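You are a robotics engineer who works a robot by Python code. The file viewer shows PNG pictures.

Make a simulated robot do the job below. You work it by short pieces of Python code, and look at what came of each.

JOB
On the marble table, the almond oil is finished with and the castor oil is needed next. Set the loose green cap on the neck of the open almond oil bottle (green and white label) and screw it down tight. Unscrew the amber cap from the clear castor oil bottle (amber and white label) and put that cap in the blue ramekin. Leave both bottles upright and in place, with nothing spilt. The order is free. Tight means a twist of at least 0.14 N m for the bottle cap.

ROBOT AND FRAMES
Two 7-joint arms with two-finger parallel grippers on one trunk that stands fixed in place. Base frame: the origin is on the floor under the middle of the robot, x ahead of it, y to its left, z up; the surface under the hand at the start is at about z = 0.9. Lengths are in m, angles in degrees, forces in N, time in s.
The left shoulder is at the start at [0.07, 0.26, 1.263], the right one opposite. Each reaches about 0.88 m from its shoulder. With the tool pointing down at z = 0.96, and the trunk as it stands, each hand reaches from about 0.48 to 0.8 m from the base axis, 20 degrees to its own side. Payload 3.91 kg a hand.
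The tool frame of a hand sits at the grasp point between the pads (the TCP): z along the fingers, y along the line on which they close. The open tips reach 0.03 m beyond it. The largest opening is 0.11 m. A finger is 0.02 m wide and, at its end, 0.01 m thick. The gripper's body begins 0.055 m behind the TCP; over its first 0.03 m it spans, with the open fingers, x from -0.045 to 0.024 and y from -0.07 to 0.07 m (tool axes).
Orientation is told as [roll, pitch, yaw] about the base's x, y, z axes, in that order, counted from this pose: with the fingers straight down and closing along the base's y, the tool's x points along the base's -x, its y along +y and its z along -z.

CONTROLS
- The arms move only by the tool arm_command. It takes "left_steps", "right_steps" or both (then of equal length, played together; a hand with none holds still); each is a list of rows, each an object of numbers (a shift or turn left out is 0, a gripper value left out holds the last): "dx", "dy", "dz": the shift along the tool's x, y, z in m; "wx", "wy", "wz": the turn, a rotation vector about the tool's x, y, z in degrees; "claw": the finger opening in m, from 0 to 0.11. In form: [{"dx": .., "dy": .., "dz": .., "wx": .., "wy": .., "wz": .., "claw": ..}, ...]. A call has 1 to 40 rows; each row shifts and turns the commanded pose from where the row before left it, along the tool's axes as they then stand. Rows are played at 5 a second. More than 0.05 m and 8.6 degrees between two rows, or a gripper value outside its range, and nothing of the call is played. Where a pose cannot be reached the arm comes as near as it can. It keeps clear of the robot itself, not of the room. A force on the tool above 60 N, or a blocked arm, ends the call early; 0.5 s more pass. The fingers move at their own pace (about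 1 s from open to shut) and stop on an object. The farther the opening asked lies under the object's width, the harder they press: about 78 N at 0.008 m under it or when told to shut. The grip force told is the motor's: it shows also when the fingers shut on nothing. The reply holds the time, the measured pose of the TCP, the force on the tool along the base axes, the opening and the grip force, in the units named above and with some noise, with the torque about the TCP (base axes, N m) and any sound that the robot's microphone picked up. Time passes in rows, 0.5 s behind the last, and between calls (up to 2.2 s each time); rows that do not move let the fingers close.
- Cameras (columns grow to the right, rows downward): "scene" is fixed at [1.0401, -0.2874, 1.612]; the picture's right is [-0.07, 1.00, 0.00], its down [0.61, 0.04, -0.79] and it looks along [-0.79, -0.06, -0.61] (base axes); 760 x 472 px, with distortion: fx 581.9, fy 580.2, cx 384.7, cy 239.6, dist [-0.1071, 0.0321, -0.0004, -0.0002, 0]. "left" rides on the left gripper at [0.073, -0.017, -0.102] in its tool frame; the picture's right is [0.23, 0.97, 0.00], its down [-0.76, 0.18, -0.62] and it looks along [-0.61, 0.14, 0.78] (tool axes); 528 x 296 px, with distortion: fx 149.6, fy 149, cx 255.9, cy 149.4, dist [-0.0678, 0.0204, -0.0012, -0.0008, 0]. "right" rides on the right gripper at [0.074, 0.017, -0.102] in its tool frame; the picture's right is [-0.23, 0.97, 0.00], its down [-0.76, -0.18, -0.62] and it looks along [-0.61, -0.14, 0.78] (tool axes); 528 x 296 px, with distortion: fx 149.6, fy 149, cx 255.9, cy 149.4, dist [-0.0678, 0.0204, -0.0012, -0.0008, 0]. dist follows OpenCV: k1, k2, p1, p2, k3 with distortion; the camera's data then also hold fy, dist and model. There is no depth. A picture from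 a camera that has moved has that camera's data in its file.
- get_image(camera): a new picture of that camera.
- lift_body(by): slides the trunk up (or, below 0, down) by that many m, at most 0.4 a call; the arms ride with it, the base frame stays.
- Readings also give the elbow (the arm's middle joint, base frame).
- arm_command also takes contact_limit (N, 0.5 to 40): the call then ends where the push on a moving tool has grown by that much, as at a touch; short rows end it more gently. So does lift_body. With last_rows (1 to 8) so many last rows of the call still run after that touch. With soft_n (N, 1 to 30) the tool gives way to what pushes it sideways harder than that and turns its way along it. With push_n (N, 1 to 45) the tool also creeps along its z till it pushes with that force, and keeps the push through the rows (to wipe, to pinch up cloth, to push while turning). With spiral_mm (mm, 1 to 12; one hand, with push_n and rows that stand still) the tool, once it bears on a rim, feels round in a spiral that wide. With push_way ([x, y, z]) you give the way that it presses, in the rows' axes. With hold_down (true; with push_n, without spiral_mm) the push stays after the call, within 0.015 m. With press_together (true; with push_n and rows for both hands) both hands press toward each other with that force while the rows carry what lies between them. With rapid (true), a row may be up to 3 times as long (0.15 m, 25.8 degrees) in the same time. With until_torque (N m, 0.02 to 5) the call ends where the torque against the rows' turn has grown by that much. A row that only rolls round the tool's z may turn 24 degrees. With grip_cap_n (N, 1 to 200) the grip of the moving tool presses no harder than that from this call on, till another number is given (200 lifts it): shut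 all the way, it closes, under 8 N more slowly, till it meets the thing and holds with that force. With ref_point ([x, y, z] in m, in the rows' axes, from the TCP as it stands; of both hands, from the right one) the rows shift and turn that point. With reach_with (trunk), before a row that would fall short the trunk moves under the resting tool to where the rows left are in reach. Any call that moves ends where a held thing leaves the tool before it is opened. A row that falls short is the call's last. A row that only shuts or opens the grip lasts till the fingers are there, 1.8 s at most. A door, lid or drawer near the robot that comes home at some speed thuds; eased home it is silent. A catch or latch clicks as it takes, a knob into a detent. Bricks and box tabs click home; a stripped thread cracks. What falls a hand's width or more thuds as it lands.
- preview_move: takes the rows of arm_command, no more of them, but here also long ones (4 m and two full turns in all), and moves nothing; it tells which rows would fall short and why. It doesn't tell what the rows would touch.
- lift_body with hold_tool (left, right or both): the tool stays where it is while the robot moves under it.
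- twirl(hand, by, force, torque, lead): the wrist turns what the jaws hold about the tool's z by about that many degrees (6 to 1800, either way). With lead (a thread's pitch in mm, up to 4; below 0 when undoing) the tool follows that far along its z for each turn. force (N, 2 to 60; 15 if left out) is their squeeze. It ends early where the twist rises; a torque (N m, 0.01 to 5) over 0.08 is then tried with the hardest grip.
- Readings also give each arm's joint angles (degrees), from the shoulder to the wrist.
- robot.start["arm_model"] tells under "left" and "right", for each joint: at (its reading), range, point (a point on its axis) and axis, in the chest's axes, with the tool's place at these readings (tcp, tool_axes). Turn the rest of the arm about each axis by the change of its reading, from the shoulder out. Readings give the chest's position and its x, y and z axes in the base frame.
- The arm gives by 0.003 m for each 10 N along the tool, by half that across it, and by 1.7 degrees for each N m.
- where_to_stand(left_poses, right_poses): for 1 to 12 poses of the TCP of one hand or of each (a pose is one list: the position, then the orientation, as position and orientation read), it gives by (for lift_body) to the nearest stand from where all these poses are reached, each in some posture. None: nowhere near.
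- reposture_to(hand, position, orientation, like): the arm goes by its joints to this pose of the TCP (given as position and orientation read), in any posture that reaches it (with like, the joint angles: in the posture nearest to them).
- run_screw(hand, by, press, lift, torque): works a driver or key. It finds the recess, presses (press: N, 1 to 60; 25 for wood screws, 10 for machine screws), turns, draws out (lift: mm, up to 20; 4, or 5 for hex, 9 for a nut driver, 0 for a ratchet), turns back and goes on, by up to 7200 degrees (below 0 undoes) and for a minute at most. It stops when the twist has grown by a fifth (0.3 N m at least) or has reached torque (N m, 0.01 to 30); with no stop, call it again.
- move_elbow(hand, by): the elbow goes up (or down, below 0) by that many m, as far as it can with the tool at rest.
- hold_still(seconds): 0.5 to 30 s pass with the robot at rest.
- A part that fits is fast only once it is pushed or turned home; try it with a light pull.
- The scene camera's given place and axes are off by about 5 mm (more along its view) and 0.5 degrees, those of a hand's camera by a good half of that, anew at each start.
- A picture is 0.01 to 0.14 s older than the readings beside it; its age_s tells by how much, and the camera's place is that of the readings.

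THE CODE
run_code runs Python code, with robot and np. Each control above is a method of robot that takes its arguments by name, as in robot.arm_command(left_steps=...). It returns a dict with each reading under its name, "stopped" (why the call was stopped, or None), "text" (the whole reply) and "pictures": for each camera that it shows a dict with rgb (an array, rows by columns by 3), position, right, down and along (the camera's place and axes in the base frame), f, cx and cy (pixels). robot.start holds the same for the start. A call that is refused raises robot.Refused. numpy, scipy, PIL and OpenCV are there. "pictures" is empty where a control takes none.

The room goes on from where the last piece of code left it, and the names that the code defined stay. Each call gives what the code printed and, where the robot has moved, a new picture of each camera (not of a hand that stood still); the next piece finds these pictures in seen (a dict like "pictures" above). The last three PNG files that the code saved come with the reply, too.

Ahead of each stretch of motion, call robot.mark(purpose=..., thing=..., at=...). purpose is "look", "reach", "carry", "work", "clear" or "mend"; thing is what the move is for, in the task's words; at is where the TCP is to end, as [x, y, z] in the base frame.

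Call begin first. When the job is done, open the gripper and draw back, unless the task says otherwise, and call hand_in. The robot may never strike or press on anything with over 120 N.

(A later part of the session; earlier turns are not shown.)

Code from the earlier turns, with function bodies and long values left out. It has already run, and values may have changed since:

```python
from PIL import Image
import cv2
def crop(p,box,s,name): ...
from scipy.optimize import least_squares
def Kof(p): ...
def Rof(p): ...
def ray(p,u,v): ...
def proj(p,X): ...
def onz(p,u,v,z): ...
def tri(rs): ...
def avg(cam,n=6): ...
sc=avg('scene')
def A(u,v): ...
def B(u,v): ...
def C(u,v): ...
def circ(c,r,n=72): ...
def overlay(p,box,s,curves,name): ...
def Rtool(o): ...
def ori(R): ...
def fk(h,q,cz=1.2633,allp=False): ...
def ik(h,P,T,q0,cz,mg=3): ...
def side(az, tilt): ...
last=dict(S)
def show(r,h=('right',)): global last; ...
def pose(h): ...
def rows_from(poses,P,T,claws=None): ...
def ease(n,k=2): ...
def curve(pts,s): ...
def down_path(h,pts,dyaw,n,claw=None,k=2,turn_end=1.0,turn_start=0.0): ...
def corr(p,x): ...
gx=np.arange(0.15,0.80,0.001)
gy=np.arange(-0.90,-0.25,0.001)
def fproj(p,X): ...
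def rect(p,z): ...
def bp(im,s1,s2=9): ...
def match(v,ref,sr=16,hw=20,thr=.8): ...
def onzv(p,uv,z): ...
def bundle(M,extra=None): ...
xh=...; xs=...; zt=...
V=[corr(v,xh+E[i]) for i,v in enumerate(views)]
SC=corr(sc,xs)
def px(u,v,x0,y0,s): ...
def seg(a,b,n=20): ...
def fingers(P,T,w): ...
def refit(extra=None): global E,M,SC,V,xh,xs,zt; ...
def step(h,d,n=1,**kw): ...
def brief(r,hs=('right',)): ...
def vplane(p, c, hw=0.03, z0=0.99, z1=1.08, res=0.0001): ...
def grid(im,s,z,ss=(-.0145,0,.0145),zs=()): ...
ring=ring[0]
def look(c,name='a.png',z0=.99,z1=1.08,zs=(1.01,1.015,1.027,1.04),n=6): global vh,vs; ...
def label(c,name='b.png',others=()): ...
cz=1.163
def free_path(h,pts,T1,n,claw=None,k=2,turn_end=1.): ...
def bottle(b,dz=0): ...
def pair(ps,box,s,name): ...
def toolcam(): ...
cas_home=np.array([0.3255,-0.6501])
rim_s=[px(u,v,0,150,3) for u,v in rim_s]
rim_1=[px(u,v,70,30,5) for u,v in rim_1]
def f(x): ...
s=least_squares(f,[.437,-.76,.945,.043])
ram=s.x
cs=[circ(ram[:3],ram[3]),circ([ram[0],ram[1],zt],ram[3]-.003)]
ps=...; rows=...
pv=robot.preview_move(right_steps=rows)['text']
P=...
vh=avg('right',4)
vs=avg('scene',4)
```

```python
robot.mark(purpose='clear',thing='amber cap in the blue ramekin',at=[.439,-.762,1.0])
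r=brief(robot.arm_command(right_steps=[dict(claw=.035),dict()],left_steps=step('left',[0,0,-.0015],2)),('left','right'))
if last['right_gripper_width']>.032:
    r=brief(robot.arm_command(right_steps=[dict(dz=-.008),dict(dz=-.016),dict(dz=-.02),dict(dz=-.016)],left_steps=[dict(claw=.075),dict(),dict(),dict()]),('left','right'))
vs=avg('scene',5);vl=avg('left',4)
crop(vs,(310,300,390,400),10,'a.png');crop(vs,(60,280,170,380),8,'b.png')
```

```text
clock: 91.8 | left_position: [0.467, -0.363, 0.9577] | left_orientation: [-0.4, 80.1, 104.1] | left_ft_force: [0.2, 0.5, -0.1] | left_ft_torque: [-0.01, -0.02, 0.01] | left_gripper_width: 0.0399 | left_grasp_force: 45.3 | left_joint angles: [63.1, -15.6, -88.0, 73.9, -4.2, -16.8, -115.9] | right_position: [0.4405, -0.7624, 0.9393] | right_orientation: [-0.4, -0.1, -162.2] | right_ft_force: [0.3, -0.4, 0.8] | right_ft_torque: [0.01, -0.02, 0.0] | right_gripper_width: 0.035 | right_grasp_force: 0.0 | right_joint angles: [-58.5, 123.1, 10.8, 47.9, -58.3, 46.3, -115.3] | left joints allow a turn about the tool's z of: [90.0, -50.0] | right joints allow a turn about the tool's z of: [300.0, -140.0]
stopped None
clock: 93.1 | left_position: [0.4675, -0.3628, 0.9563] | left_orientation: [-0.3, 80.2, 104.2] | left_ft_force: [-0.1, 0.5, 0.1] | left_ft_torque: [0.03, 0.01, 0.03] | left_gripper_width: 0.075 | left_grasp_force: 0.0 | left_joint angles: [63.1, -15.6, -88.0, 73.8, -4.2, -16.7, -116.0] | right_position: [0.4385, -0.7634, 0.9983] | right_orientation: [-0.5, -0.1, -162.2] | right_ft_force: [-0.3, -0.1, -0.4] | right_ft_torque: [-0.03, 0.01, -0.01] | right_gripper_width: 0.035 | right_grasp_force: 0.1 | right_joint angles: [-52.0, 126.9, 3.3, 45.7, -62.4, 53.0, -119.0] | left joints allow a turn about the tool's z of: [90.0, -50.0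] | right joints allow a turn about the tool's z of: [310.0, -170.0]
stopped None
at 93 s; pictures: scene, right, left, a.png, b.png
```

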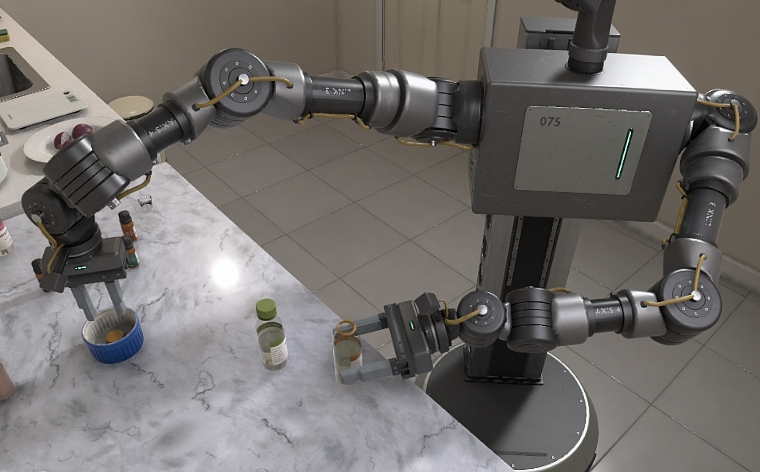

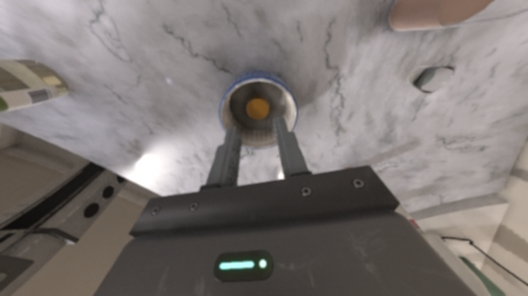

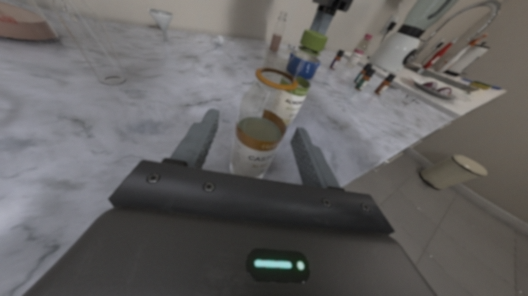

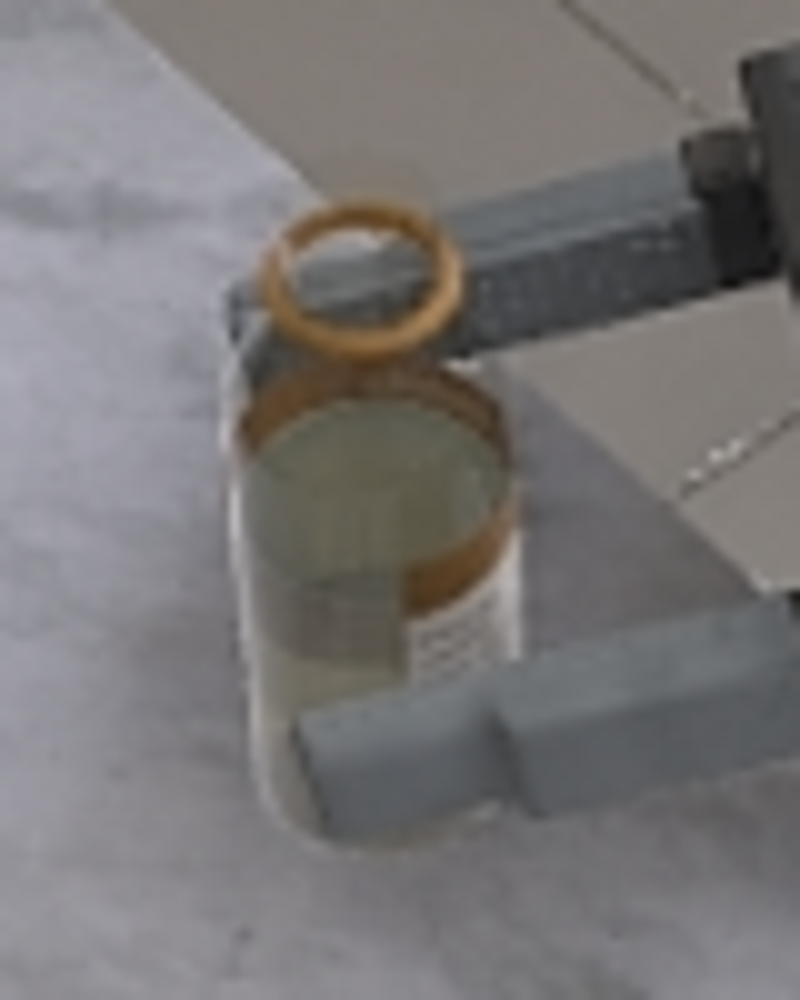

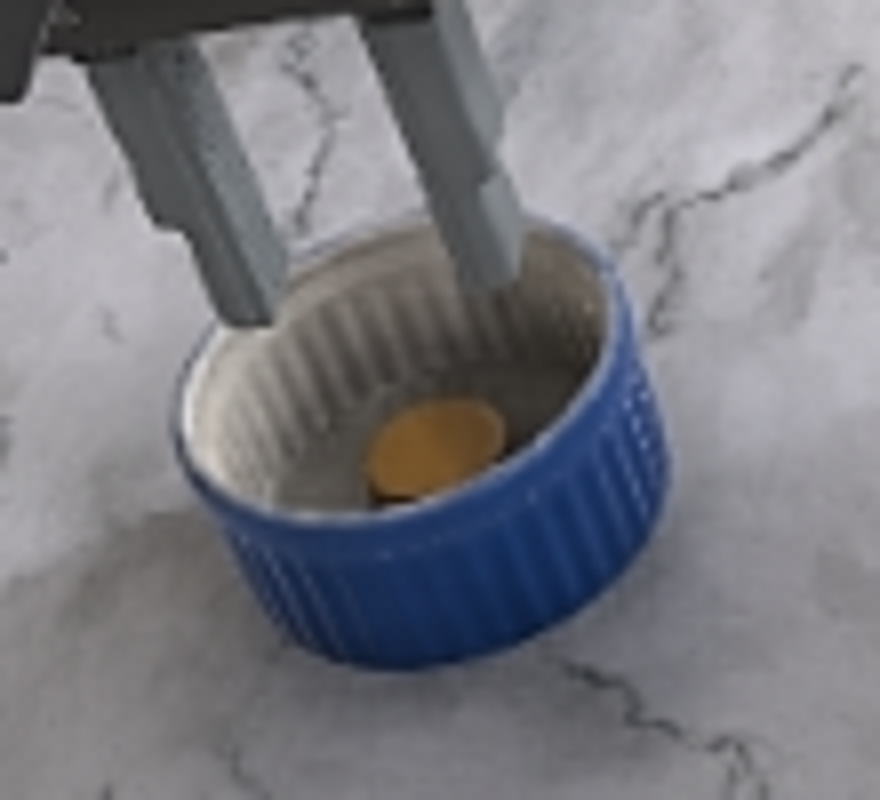

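```python
c3=onz(corr(vs,xs),*px(364,280,310,300,10),1.0095);print(c3)
P=pose('right')[0];Pl,Tl=pose('left')
rows,ps=down_path('right',[P+[0,.01,.05],[.45,-.62,1.095],[c3[0],c3[1]-.01,1.095],[c3[0],c3[1],1.06],[c3[0],c3[1],1.04]],-3.4,15,claw=.068,k=2)
print(ps)
hz=np.r_[Tl[:2,2],0];hz/=np.linalg.norm(hz)
lrows,lp=free_path('left',[Pl-hz*.07+[0,0,.01],Pl-hz*.14+[0,0,.06]],Tl,11)
lrows+=[dict()]*4
pv=robot.preview_move(left_steps=lrows,right_steps=rows)['text'];print(pv)
if 'every row' in pv:
    robot.mark(purpose='reach',thing='open castor oil bottle (body)',at=[float(c3[0]),float(c3[1]),.988])
    r=brief(robot.arm_command(left_steps=lrows,right_steps=rows),('left','right'))
    vh=avg('right',5);vs=avg('scene',5);P,T=pose('right')
    overlay(corr(vh,xh),(200,70,320,170),8,bottle(P)+fingers(P,T,.068),'a.png')
    overlay(corr(vs,xs),(305,295,395,395),10,bottle(P)+fingers(P,T,.068),'b.png')
    im3,s3,z3,rt0=vplane(SC,np.r_[cas_home,1],z0=.87,z1=1.06,res=.0002);im4,_,_,rt1=vplane(corr(vs,xs),c3,z0=.87,z1=1.06,res=.0002);print(rt0,rt1)
    Image.fromarray(np.hstack([grid(i,s3,z3,ss=(-.02,0,.02),zs=(zt,.96,.98,1.01)) for i in(im3,im4)])).save('c.png')
```

```text
[ 0.4715 -0.3759  1.0095]
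max step 0.035596984635461584 0.2644556186082774
[[ 0.4386 -0.7602  1.0097]
 [ 0.4392 -0.7491  1.0306]
 [ 0.4412 -0.723   1.0544]
 [ 0.4439 -0.6912  1.07  ]
 [ 0.4468 -0.6572  1.0802]
 [ 0.4499 -0.6224  1.087 ]
 [ 0.4531 -0.5872  1.0914]
 [ 0.4563 -0.5519  1.0939]
 [ 0.4595 -0.5164  1.0949]
 [ 0.4628 -0.481   1.0948]
 [ 0.466  -0.4456  1.0936]
 [ 0.4692 -0.4103  1.0901]
 [ 0.4715 -0.3803  1.0752]
 [ 0.4715 -0.3763  1.0519]
 [ 0.4715 -0.3759  1.04  ]]
max step 0.017086593465747854 0.0
every row is in reach
clock: 96.7 | left_position: [0.4333, -0.2277, 1.0157] | left_orientation: [-0.4, 80.2, 104.1] | left_ft_force: [0.3, 0.6, -0.1] | left_ft_torque: [0.0, -0.01, -0.03] | left_gripper_width: 0.075 | left_grasp_force: 0.1 | left_joint angles: [67.0, 4.7, -84.1, 108.9, -10.9, -31.0, -107.9] | right_position: [0.4732, -0.3749, 1.0369] | right_orientation: [0.1, 0.1, -165.7] | right_ft_force: [0.6, 0.5, 0.8] | right_ft_torque: [-0.02, 0.03, 0.0] | right_gripper_width: 0.0683 | right_grasp_force: 0.0 | right_joint angles: [-39.1, 137.4, 38.0, 113.3, -64.3, 27.0, -44.2] | left joints allow a turn about the tool's z of: [100.0, -240.0] | right joints allow a turn about the tool's z of: [210.0, -130.0]
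stopped None
[-0.4522  0.8919] [-0.1544  0.988 ]
at 97 s; pictures: scene, right, left, a.png, b.png, c.png
```

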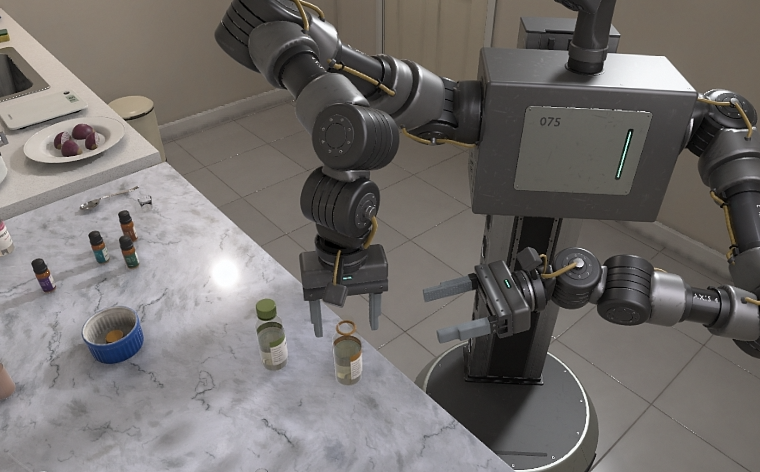

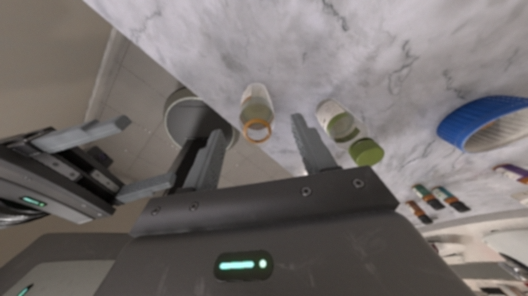

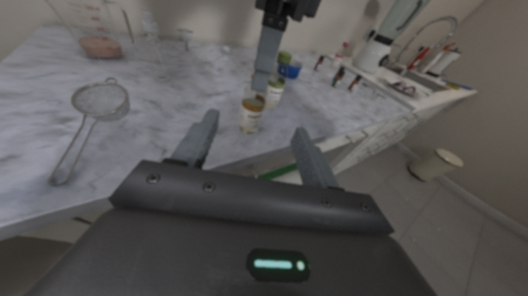

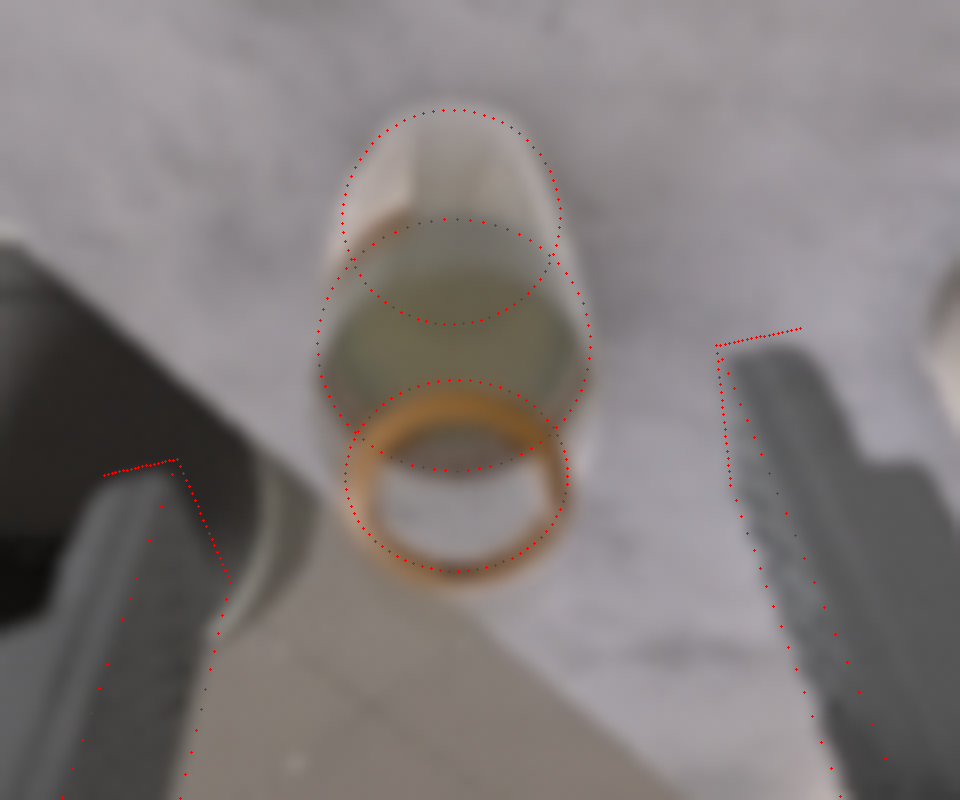

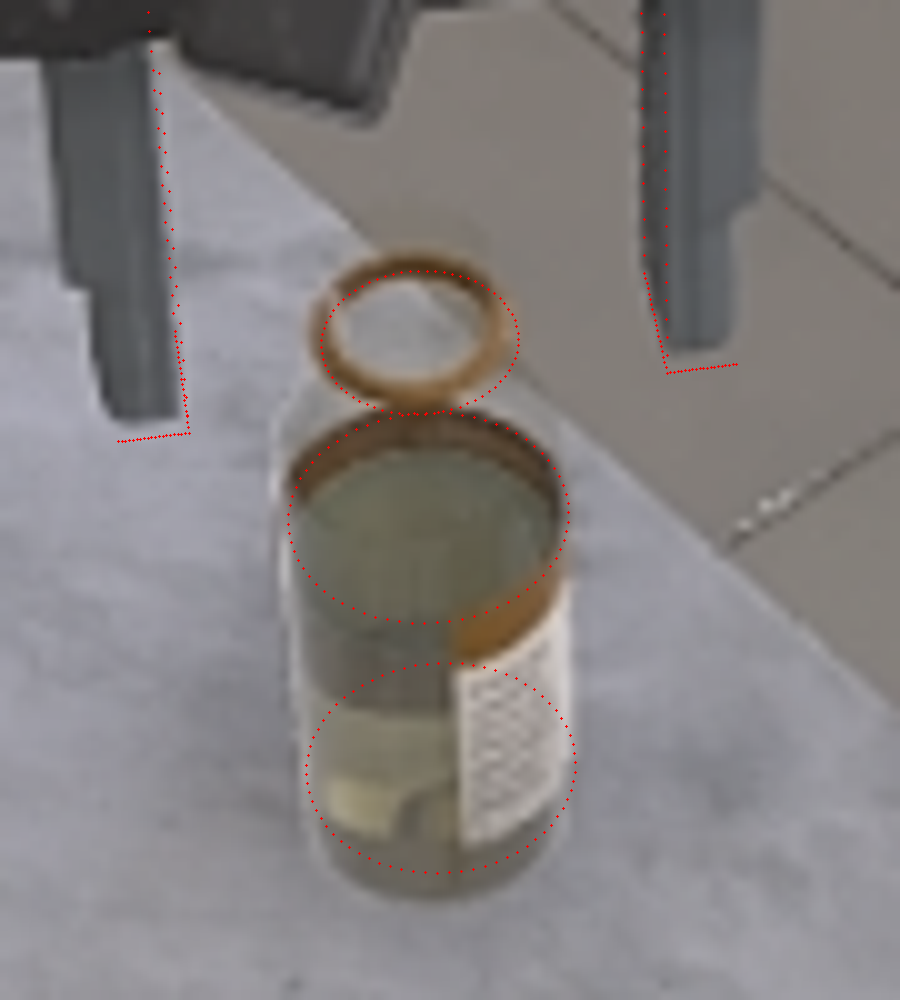

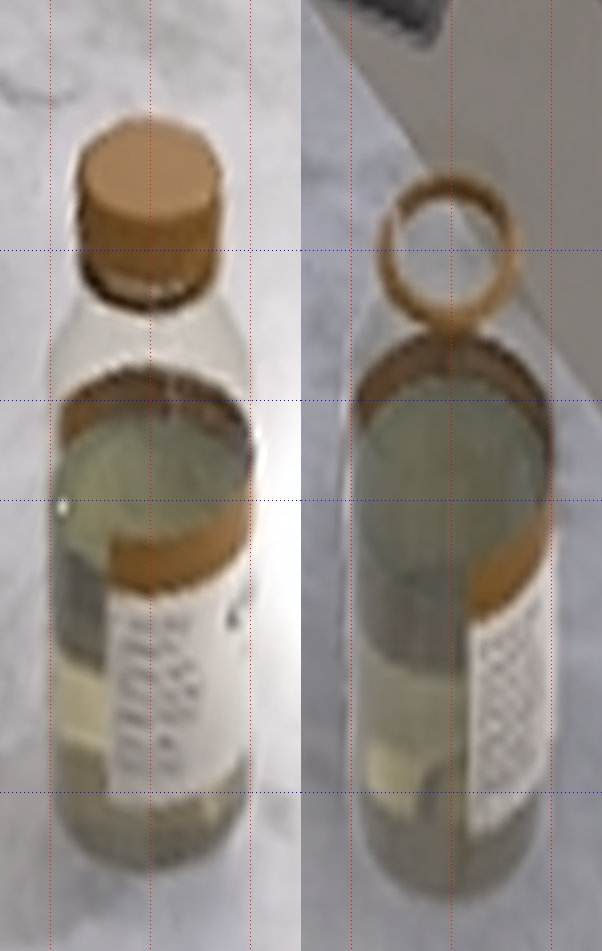

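```python
r=brief(robot.arm_command(right_steps=[dict(dx=-.001,dy=.0005,dz=.01),dict(dx=-.0005,dz=.018,claw=.058),dict(dz=.014),dict(dz=.007),dict(claw=0.0)],grip_cap_n=42))
zg=last['right_position'][2];v0=avg('right',4)
if .038<last['right_gripper_width']<.043:
    robot.mark(purpose='carry',thing='open castor oil bottle back to its place',at=[float(cas_home[0]),float(cas_home[1]),float(zg)])
    r=brief(robot.arm_command(right_steps=[dict(dz=-.003),dict(dz=-.003),dict(dz=-.002)]))
vh=avg('right',4);vl=avg('left',4);vs=avg('scene',4)
pair([v0,vh],(210,80,310,190),6,'a.png');crop(vl,(200,20,330,150),7,'b.png')
P=pose('right')[0];z=zg+.010
ctl=[[.44,-.402,z],[.375,-.45,z],[.345,-.56,z],[*cas_home,zg+.006]]
rows,ps=down_path('right',ctl,-17,26,k=5)
print(min(np.linalg.norm(p[:2]-ring[:2]) for p in ps),min((p[0]-.742-p[1])/2**.5 for p in ps))
print(robot.preview_move(right_steps=rows)['text'])
```

```text
clock: 99.1 | right_position: [0.4705, -0.3747, 0.9891] | right_orientation: [0.2, 0.0, -165.7] | right_ft_force: [0.0, -0.1, 0.0] | right_ft_torque: [-0.04, 0.0, 0.01] | right_gripper_width: 0.0404 | right_grasp_force: 38.7 | right_joint angles: [-44.6, 136.8, 36.6, 114.9, -60.3, 20.7, -42.4] | right joints allow a turn about the tool's z of: [210.0, -130.0]
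stopped None
clock: 100.1 | right_position: [0.4714, -0.3762, 0.9956] | right_orientation: [0.2, 0.0, -165.7] | right_ft_force: [0.2, 1.2, -1.4] | right_ft_torque: [0.01, -0.02, 0.01] | right_gripper_width: 0.0404 | right_grasp_force: 38.3 | right_joint angles: [-43.6, 136.9, 36.6, 114.7, -60.8, 21.7, -42.7] | right joints allow a turn about the tool's z of: [210.0, -130.0]
stopped None
max step 0.01544141539953404 0.8095798290625474
0.08195068611591265 0.06376403762680406
every row is in reach
at 100 s; pictures: scene, right, a.png, b.png
```

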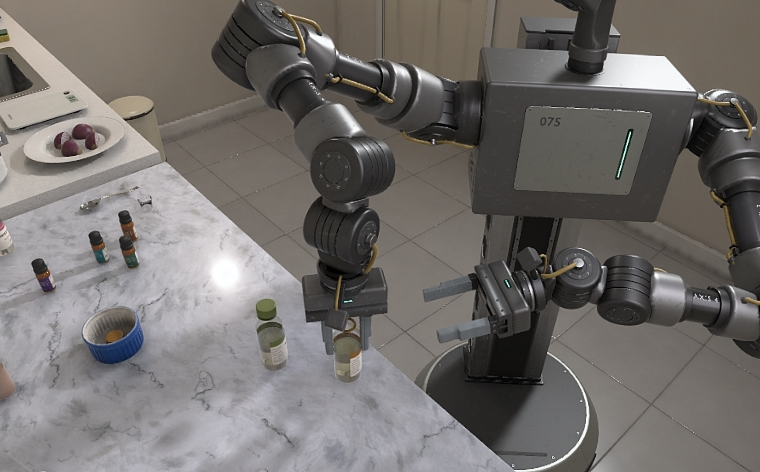

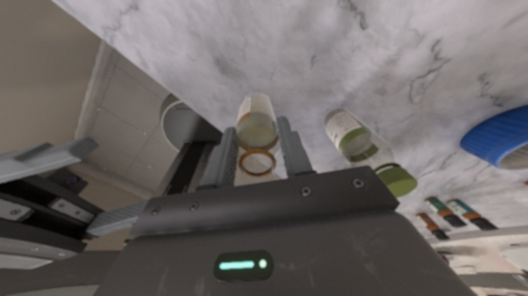

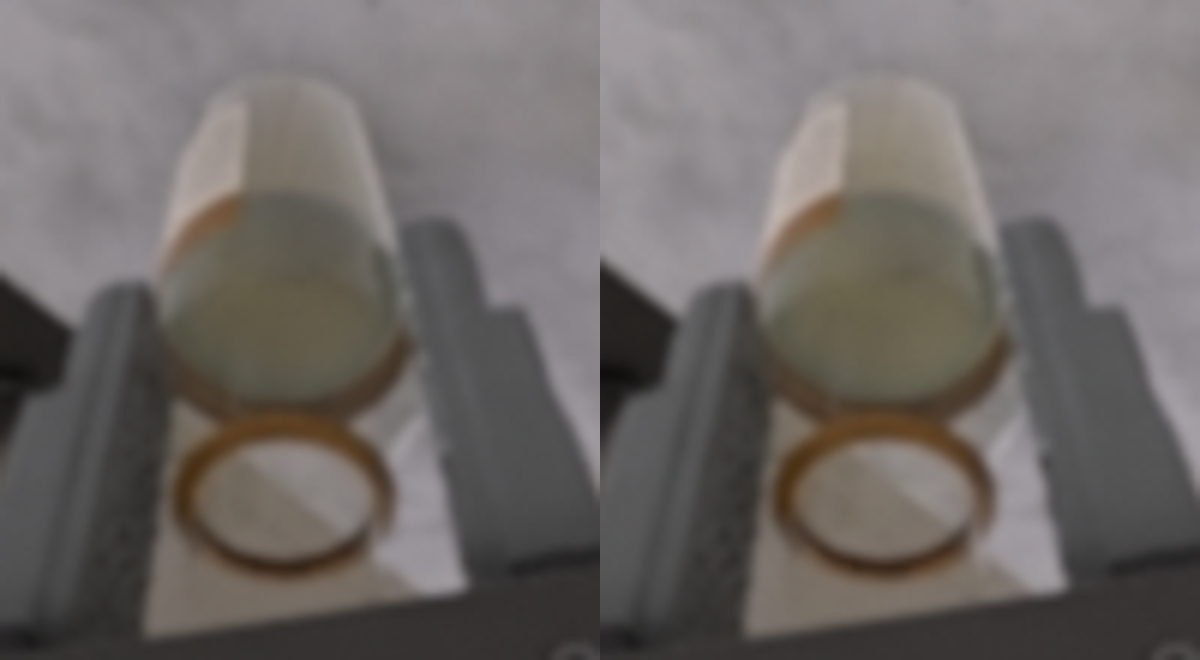

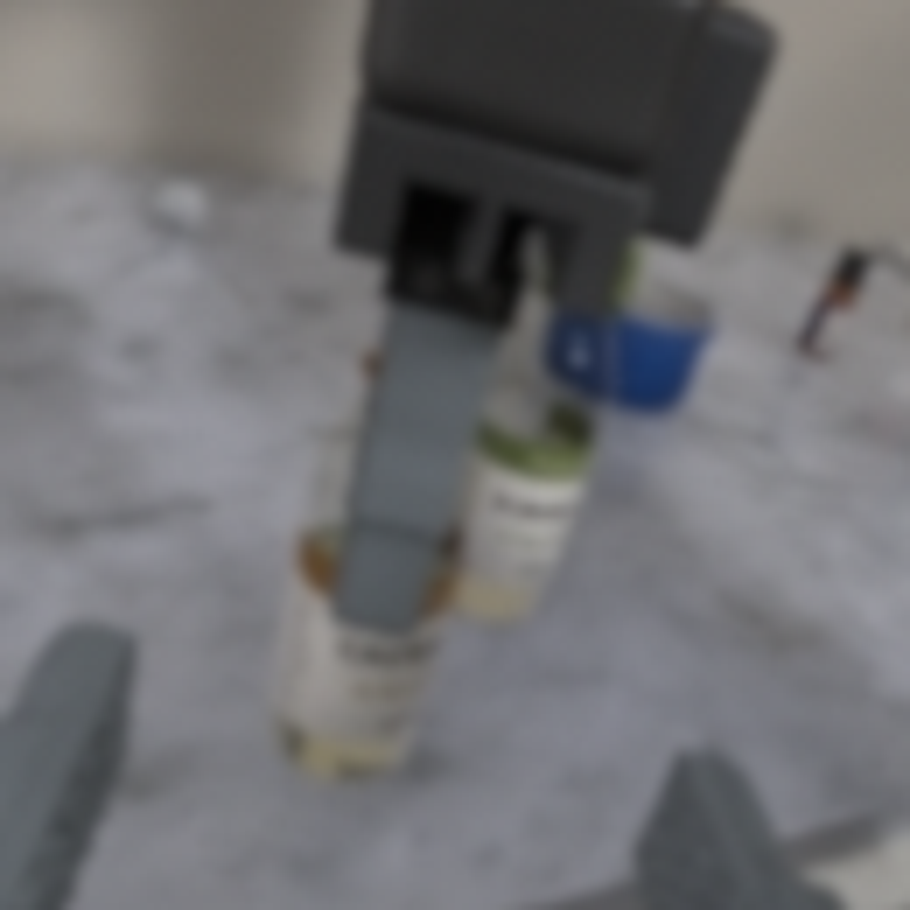

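```python
r=brief(robot.arm_command(right_steps=rows))
if r['stopped'] is None:
    r=brief(robot.arm_command(right_steps=[dict(dz=.002)]*6,contact_limit=3))
vs=avg('scene',5);label(np.r_[cas_home,1])
```

```text
clock: 105.6 | right_position: [0.3256, -0.6517, 0.9955] | right_orientation: [-0.1, 0.3, 177.5] | right_ft_force: [0.2, -0.3, -1.7] | right_ft_torque: [0.03, -0.01, 0.01] | right_gripper_width: 0.0404 | right_grasp_force: 38.6 | right_joint angles: [1.8, 117.0, -18.8, 102.0, -67.5, 22.9, -75.7] | right joints allow a turn about the tool's z of: [250.0, -100.0]
stopped None
clock: 107.2 | right_position: [0.3248, -0.6496, 0.9891] | right_orientation: [-0.1, 0.3, 177.5] | right_ft_force: [0.5, 0.0, -1.1] | right_ft_torque: [0.0, 0.02, 0.02] | right_gripper_width: 0.0404 | right_grasp_force: 38.2 | right_joint angles: [1.8, 116.4, -19.2, 102.1, -67.1, 22.2, -75.6] | right joints allow a turn about the tool's z of: [250.0, -100.0] | stopped in row 5 (right hand): the force on the tool changed by as much as was asked; the commanded pose now lies on the row's line, as far along as the tool got
stopped stopped in row 5 (right hand): the force on the tool changed by as much as was asked; the commanded pose now lies on the row's line, as far along as the tool got
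at 107 s; pictures: scene, right, b.png
```

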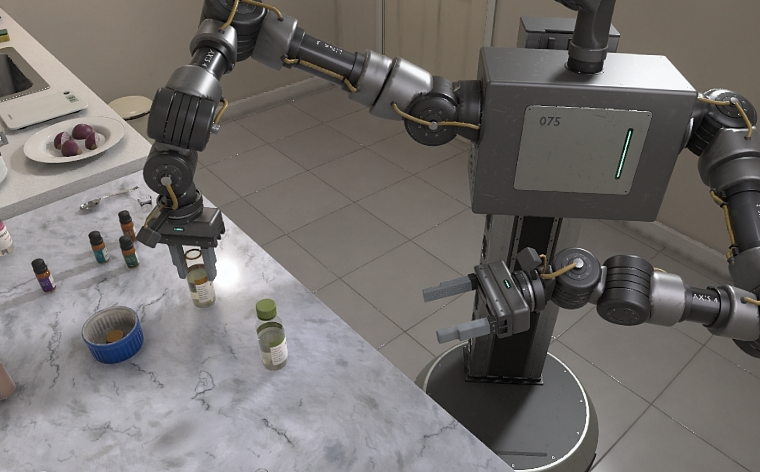

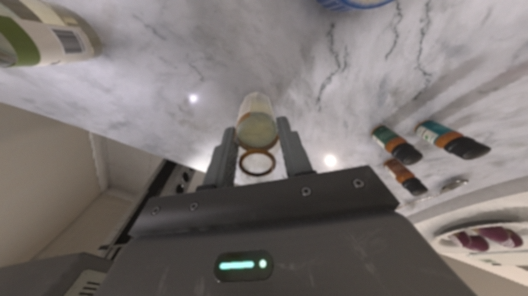

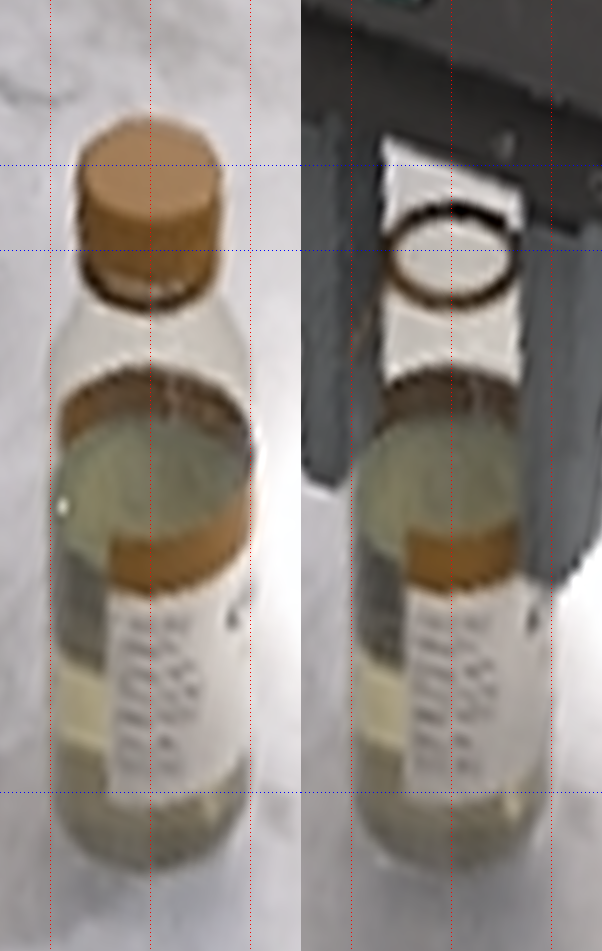

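```python
robot.mark(purpose='clear',thing='castor oil bottle',at=[0.325,-0.635,1.15])
r=brief(robot.arm_command(right_steps=[dict(claw=.075)]))
P=pose('right')[0]
rows,ps=down_path('right',[P+[0,0,.11],[0.325,-0.635,1.15]],0,7,k=2)
r=brief(robot.arm_command(right_steps=rows),('left','right'))
vs=avg('scene',8)
label(np.r_[cas_home,1],'a.png');label(ring,'b.png')
pair([sc,vs],(0,170,380,450),2,'c.png')
```

```text
clock: 108.0 | right_position: [0.3249, -0.6497, 0.9889] | right_orientation: [-0.1, 0.3, 177.5] | right_ft_force: [0.6, -0.7, 0.8] | right_mean force: [0.07, 0.02, -0.47] | right_ft_torque: [0.02, 0.0, 0.0] | right_gripper_width: 0.0753 | right_grasp_force: 0.1 | right_joint angles: [1.7, 116.4, -19.2, 102.1, -67.1, 22.2, -75.6] | right joints allow a turn about the tool's z of: [250.0, -100.0]
stopped None
max step 0.032441532409127956 0.06324555291438214
clock: 110.0 | left_position: [0.4333, -0.2278, 1.0157] | left_orientation: [-0.4, 80.1, 104.1] | left_ft_force: [0.3, 0.1, -0.1] | left_ft_torque: [-0.01, 0.03, -0.01] | left_gripper_width: 0.075 | left_grasp_force: 0.1 | left_joint angles: [66.9, 4.7, -84.1, 108.9, -10.8, -31.0, -108.1] | right_position: [0.3259, -0.6342, 1.1495] | right_orientation: [0.1, 0.0, 177.4] | right_ft_force: [0.1, -0.7, -0.2] | right_ft_torque: [0.0, 0.01, -0.04] | right_gripper_width: 0.0753 | right_grasp_force: 0.1 | right_joint angles: [1.3, 135.6, -15.1, 95.6, -71.4, 44.0, -81.2] | right joints allow a turn about the tool's z of: [250.0, -100.0]
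stopped None
at 110 s; pictures: scene, right, a.png, b.png, c.png
```

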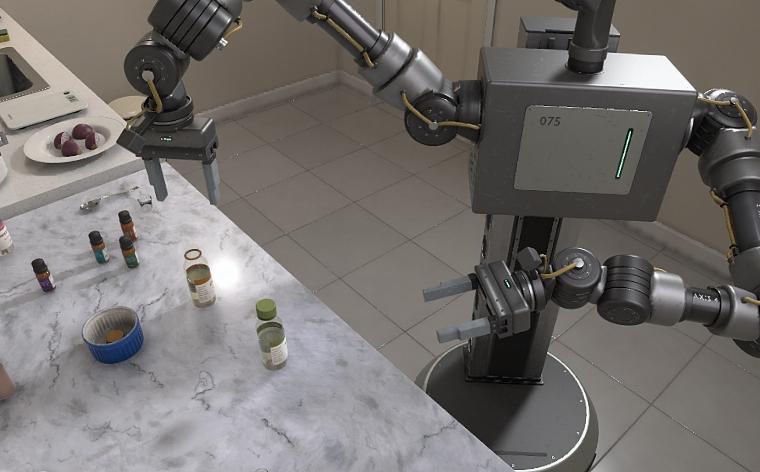

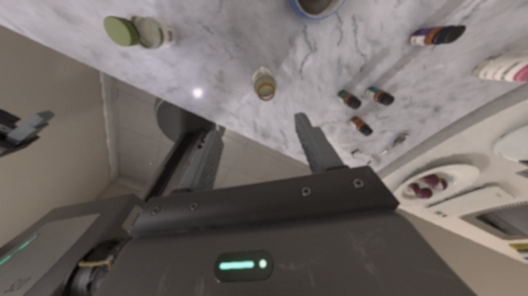

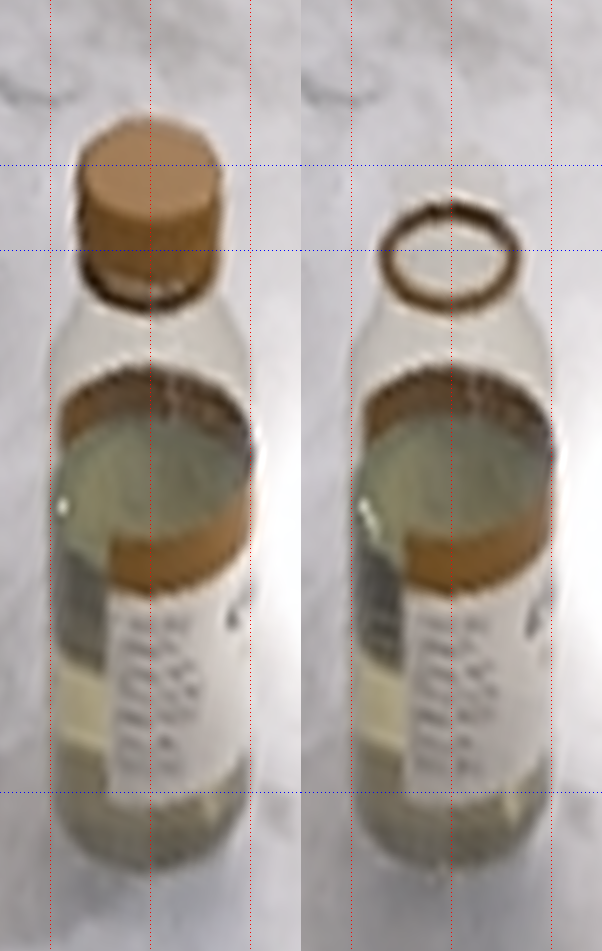

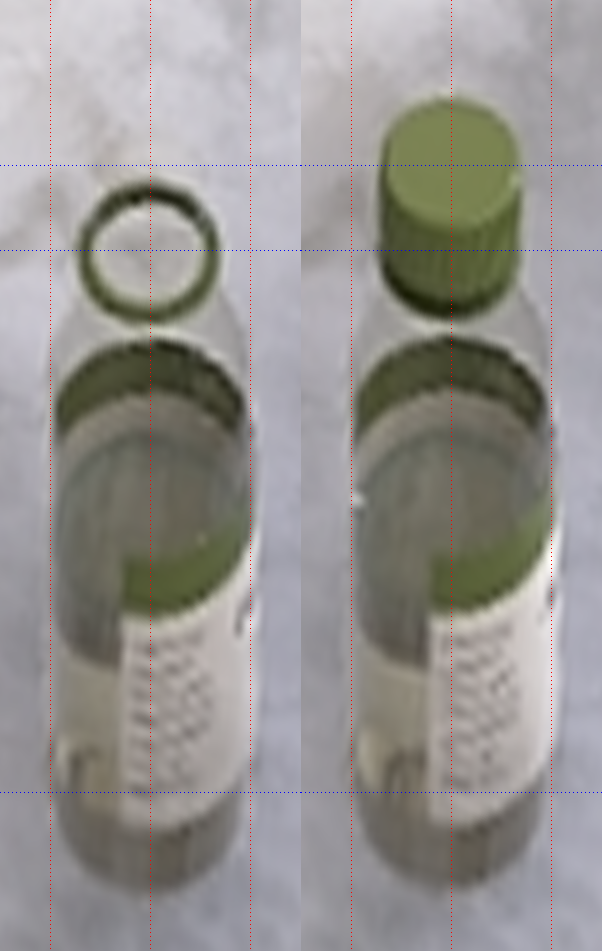

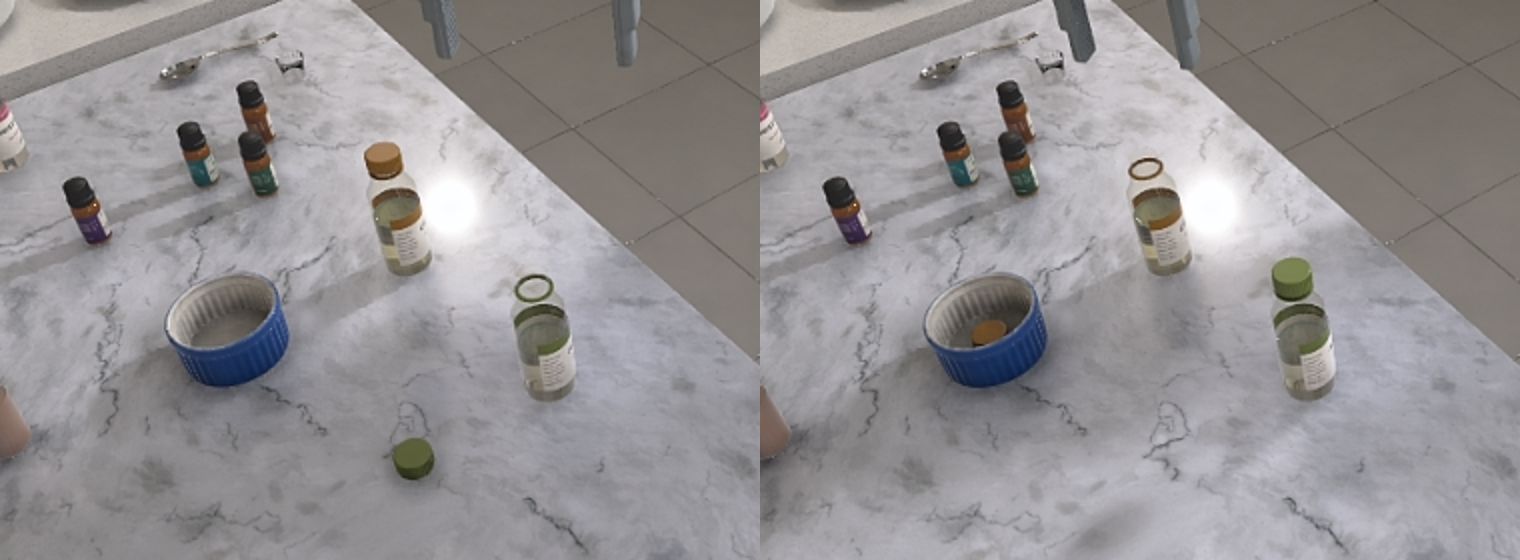

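```python
sp=onz(SC,178,436,zt);print(sp)
vl=avg('left',6)
ims=[]
for p in(SC,corr(vs,xs),corr(v0,xh),vl):
    im=rect(p,zt);i=int((sp[0]-gx[0])*1000);j=int((sp[1]-gy[0])*1000)
    cv2.circle(im,(j,i),40,(255,0,0),1);ims.append(cv2.resize(im[i-110:i+90,j-100:j+100],None,fx=2,fy=2))
Image.fromarray(np.hstack(ims)).save('a.png')
```

```text
[ 0.6001 -0.6038  0.9016]
at 110 s; pictures: a.png
```

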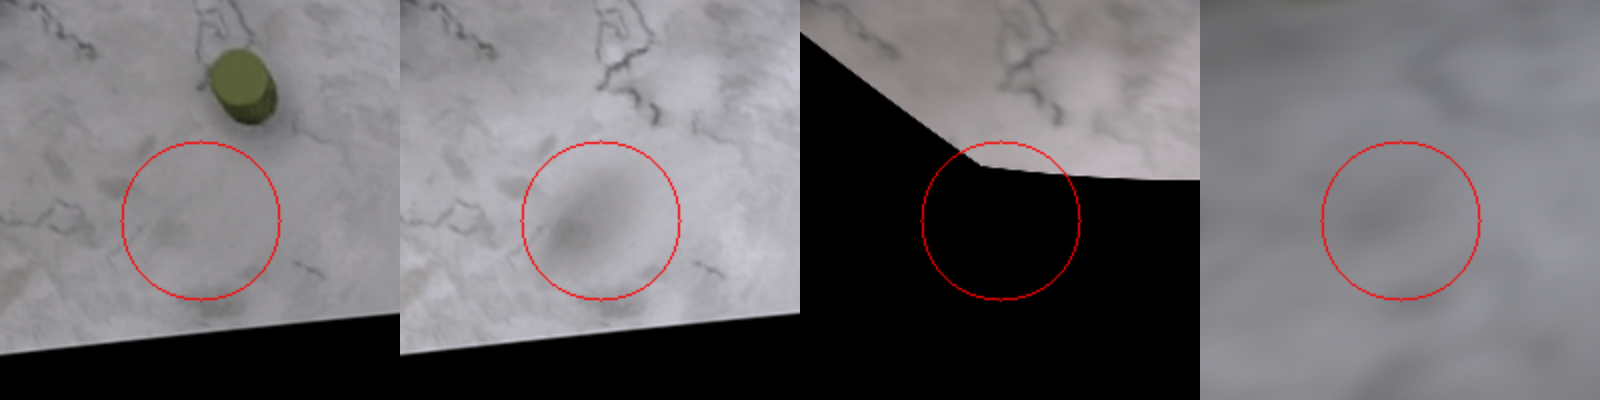

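Request:
hand_in()

```text
Handed in.
```

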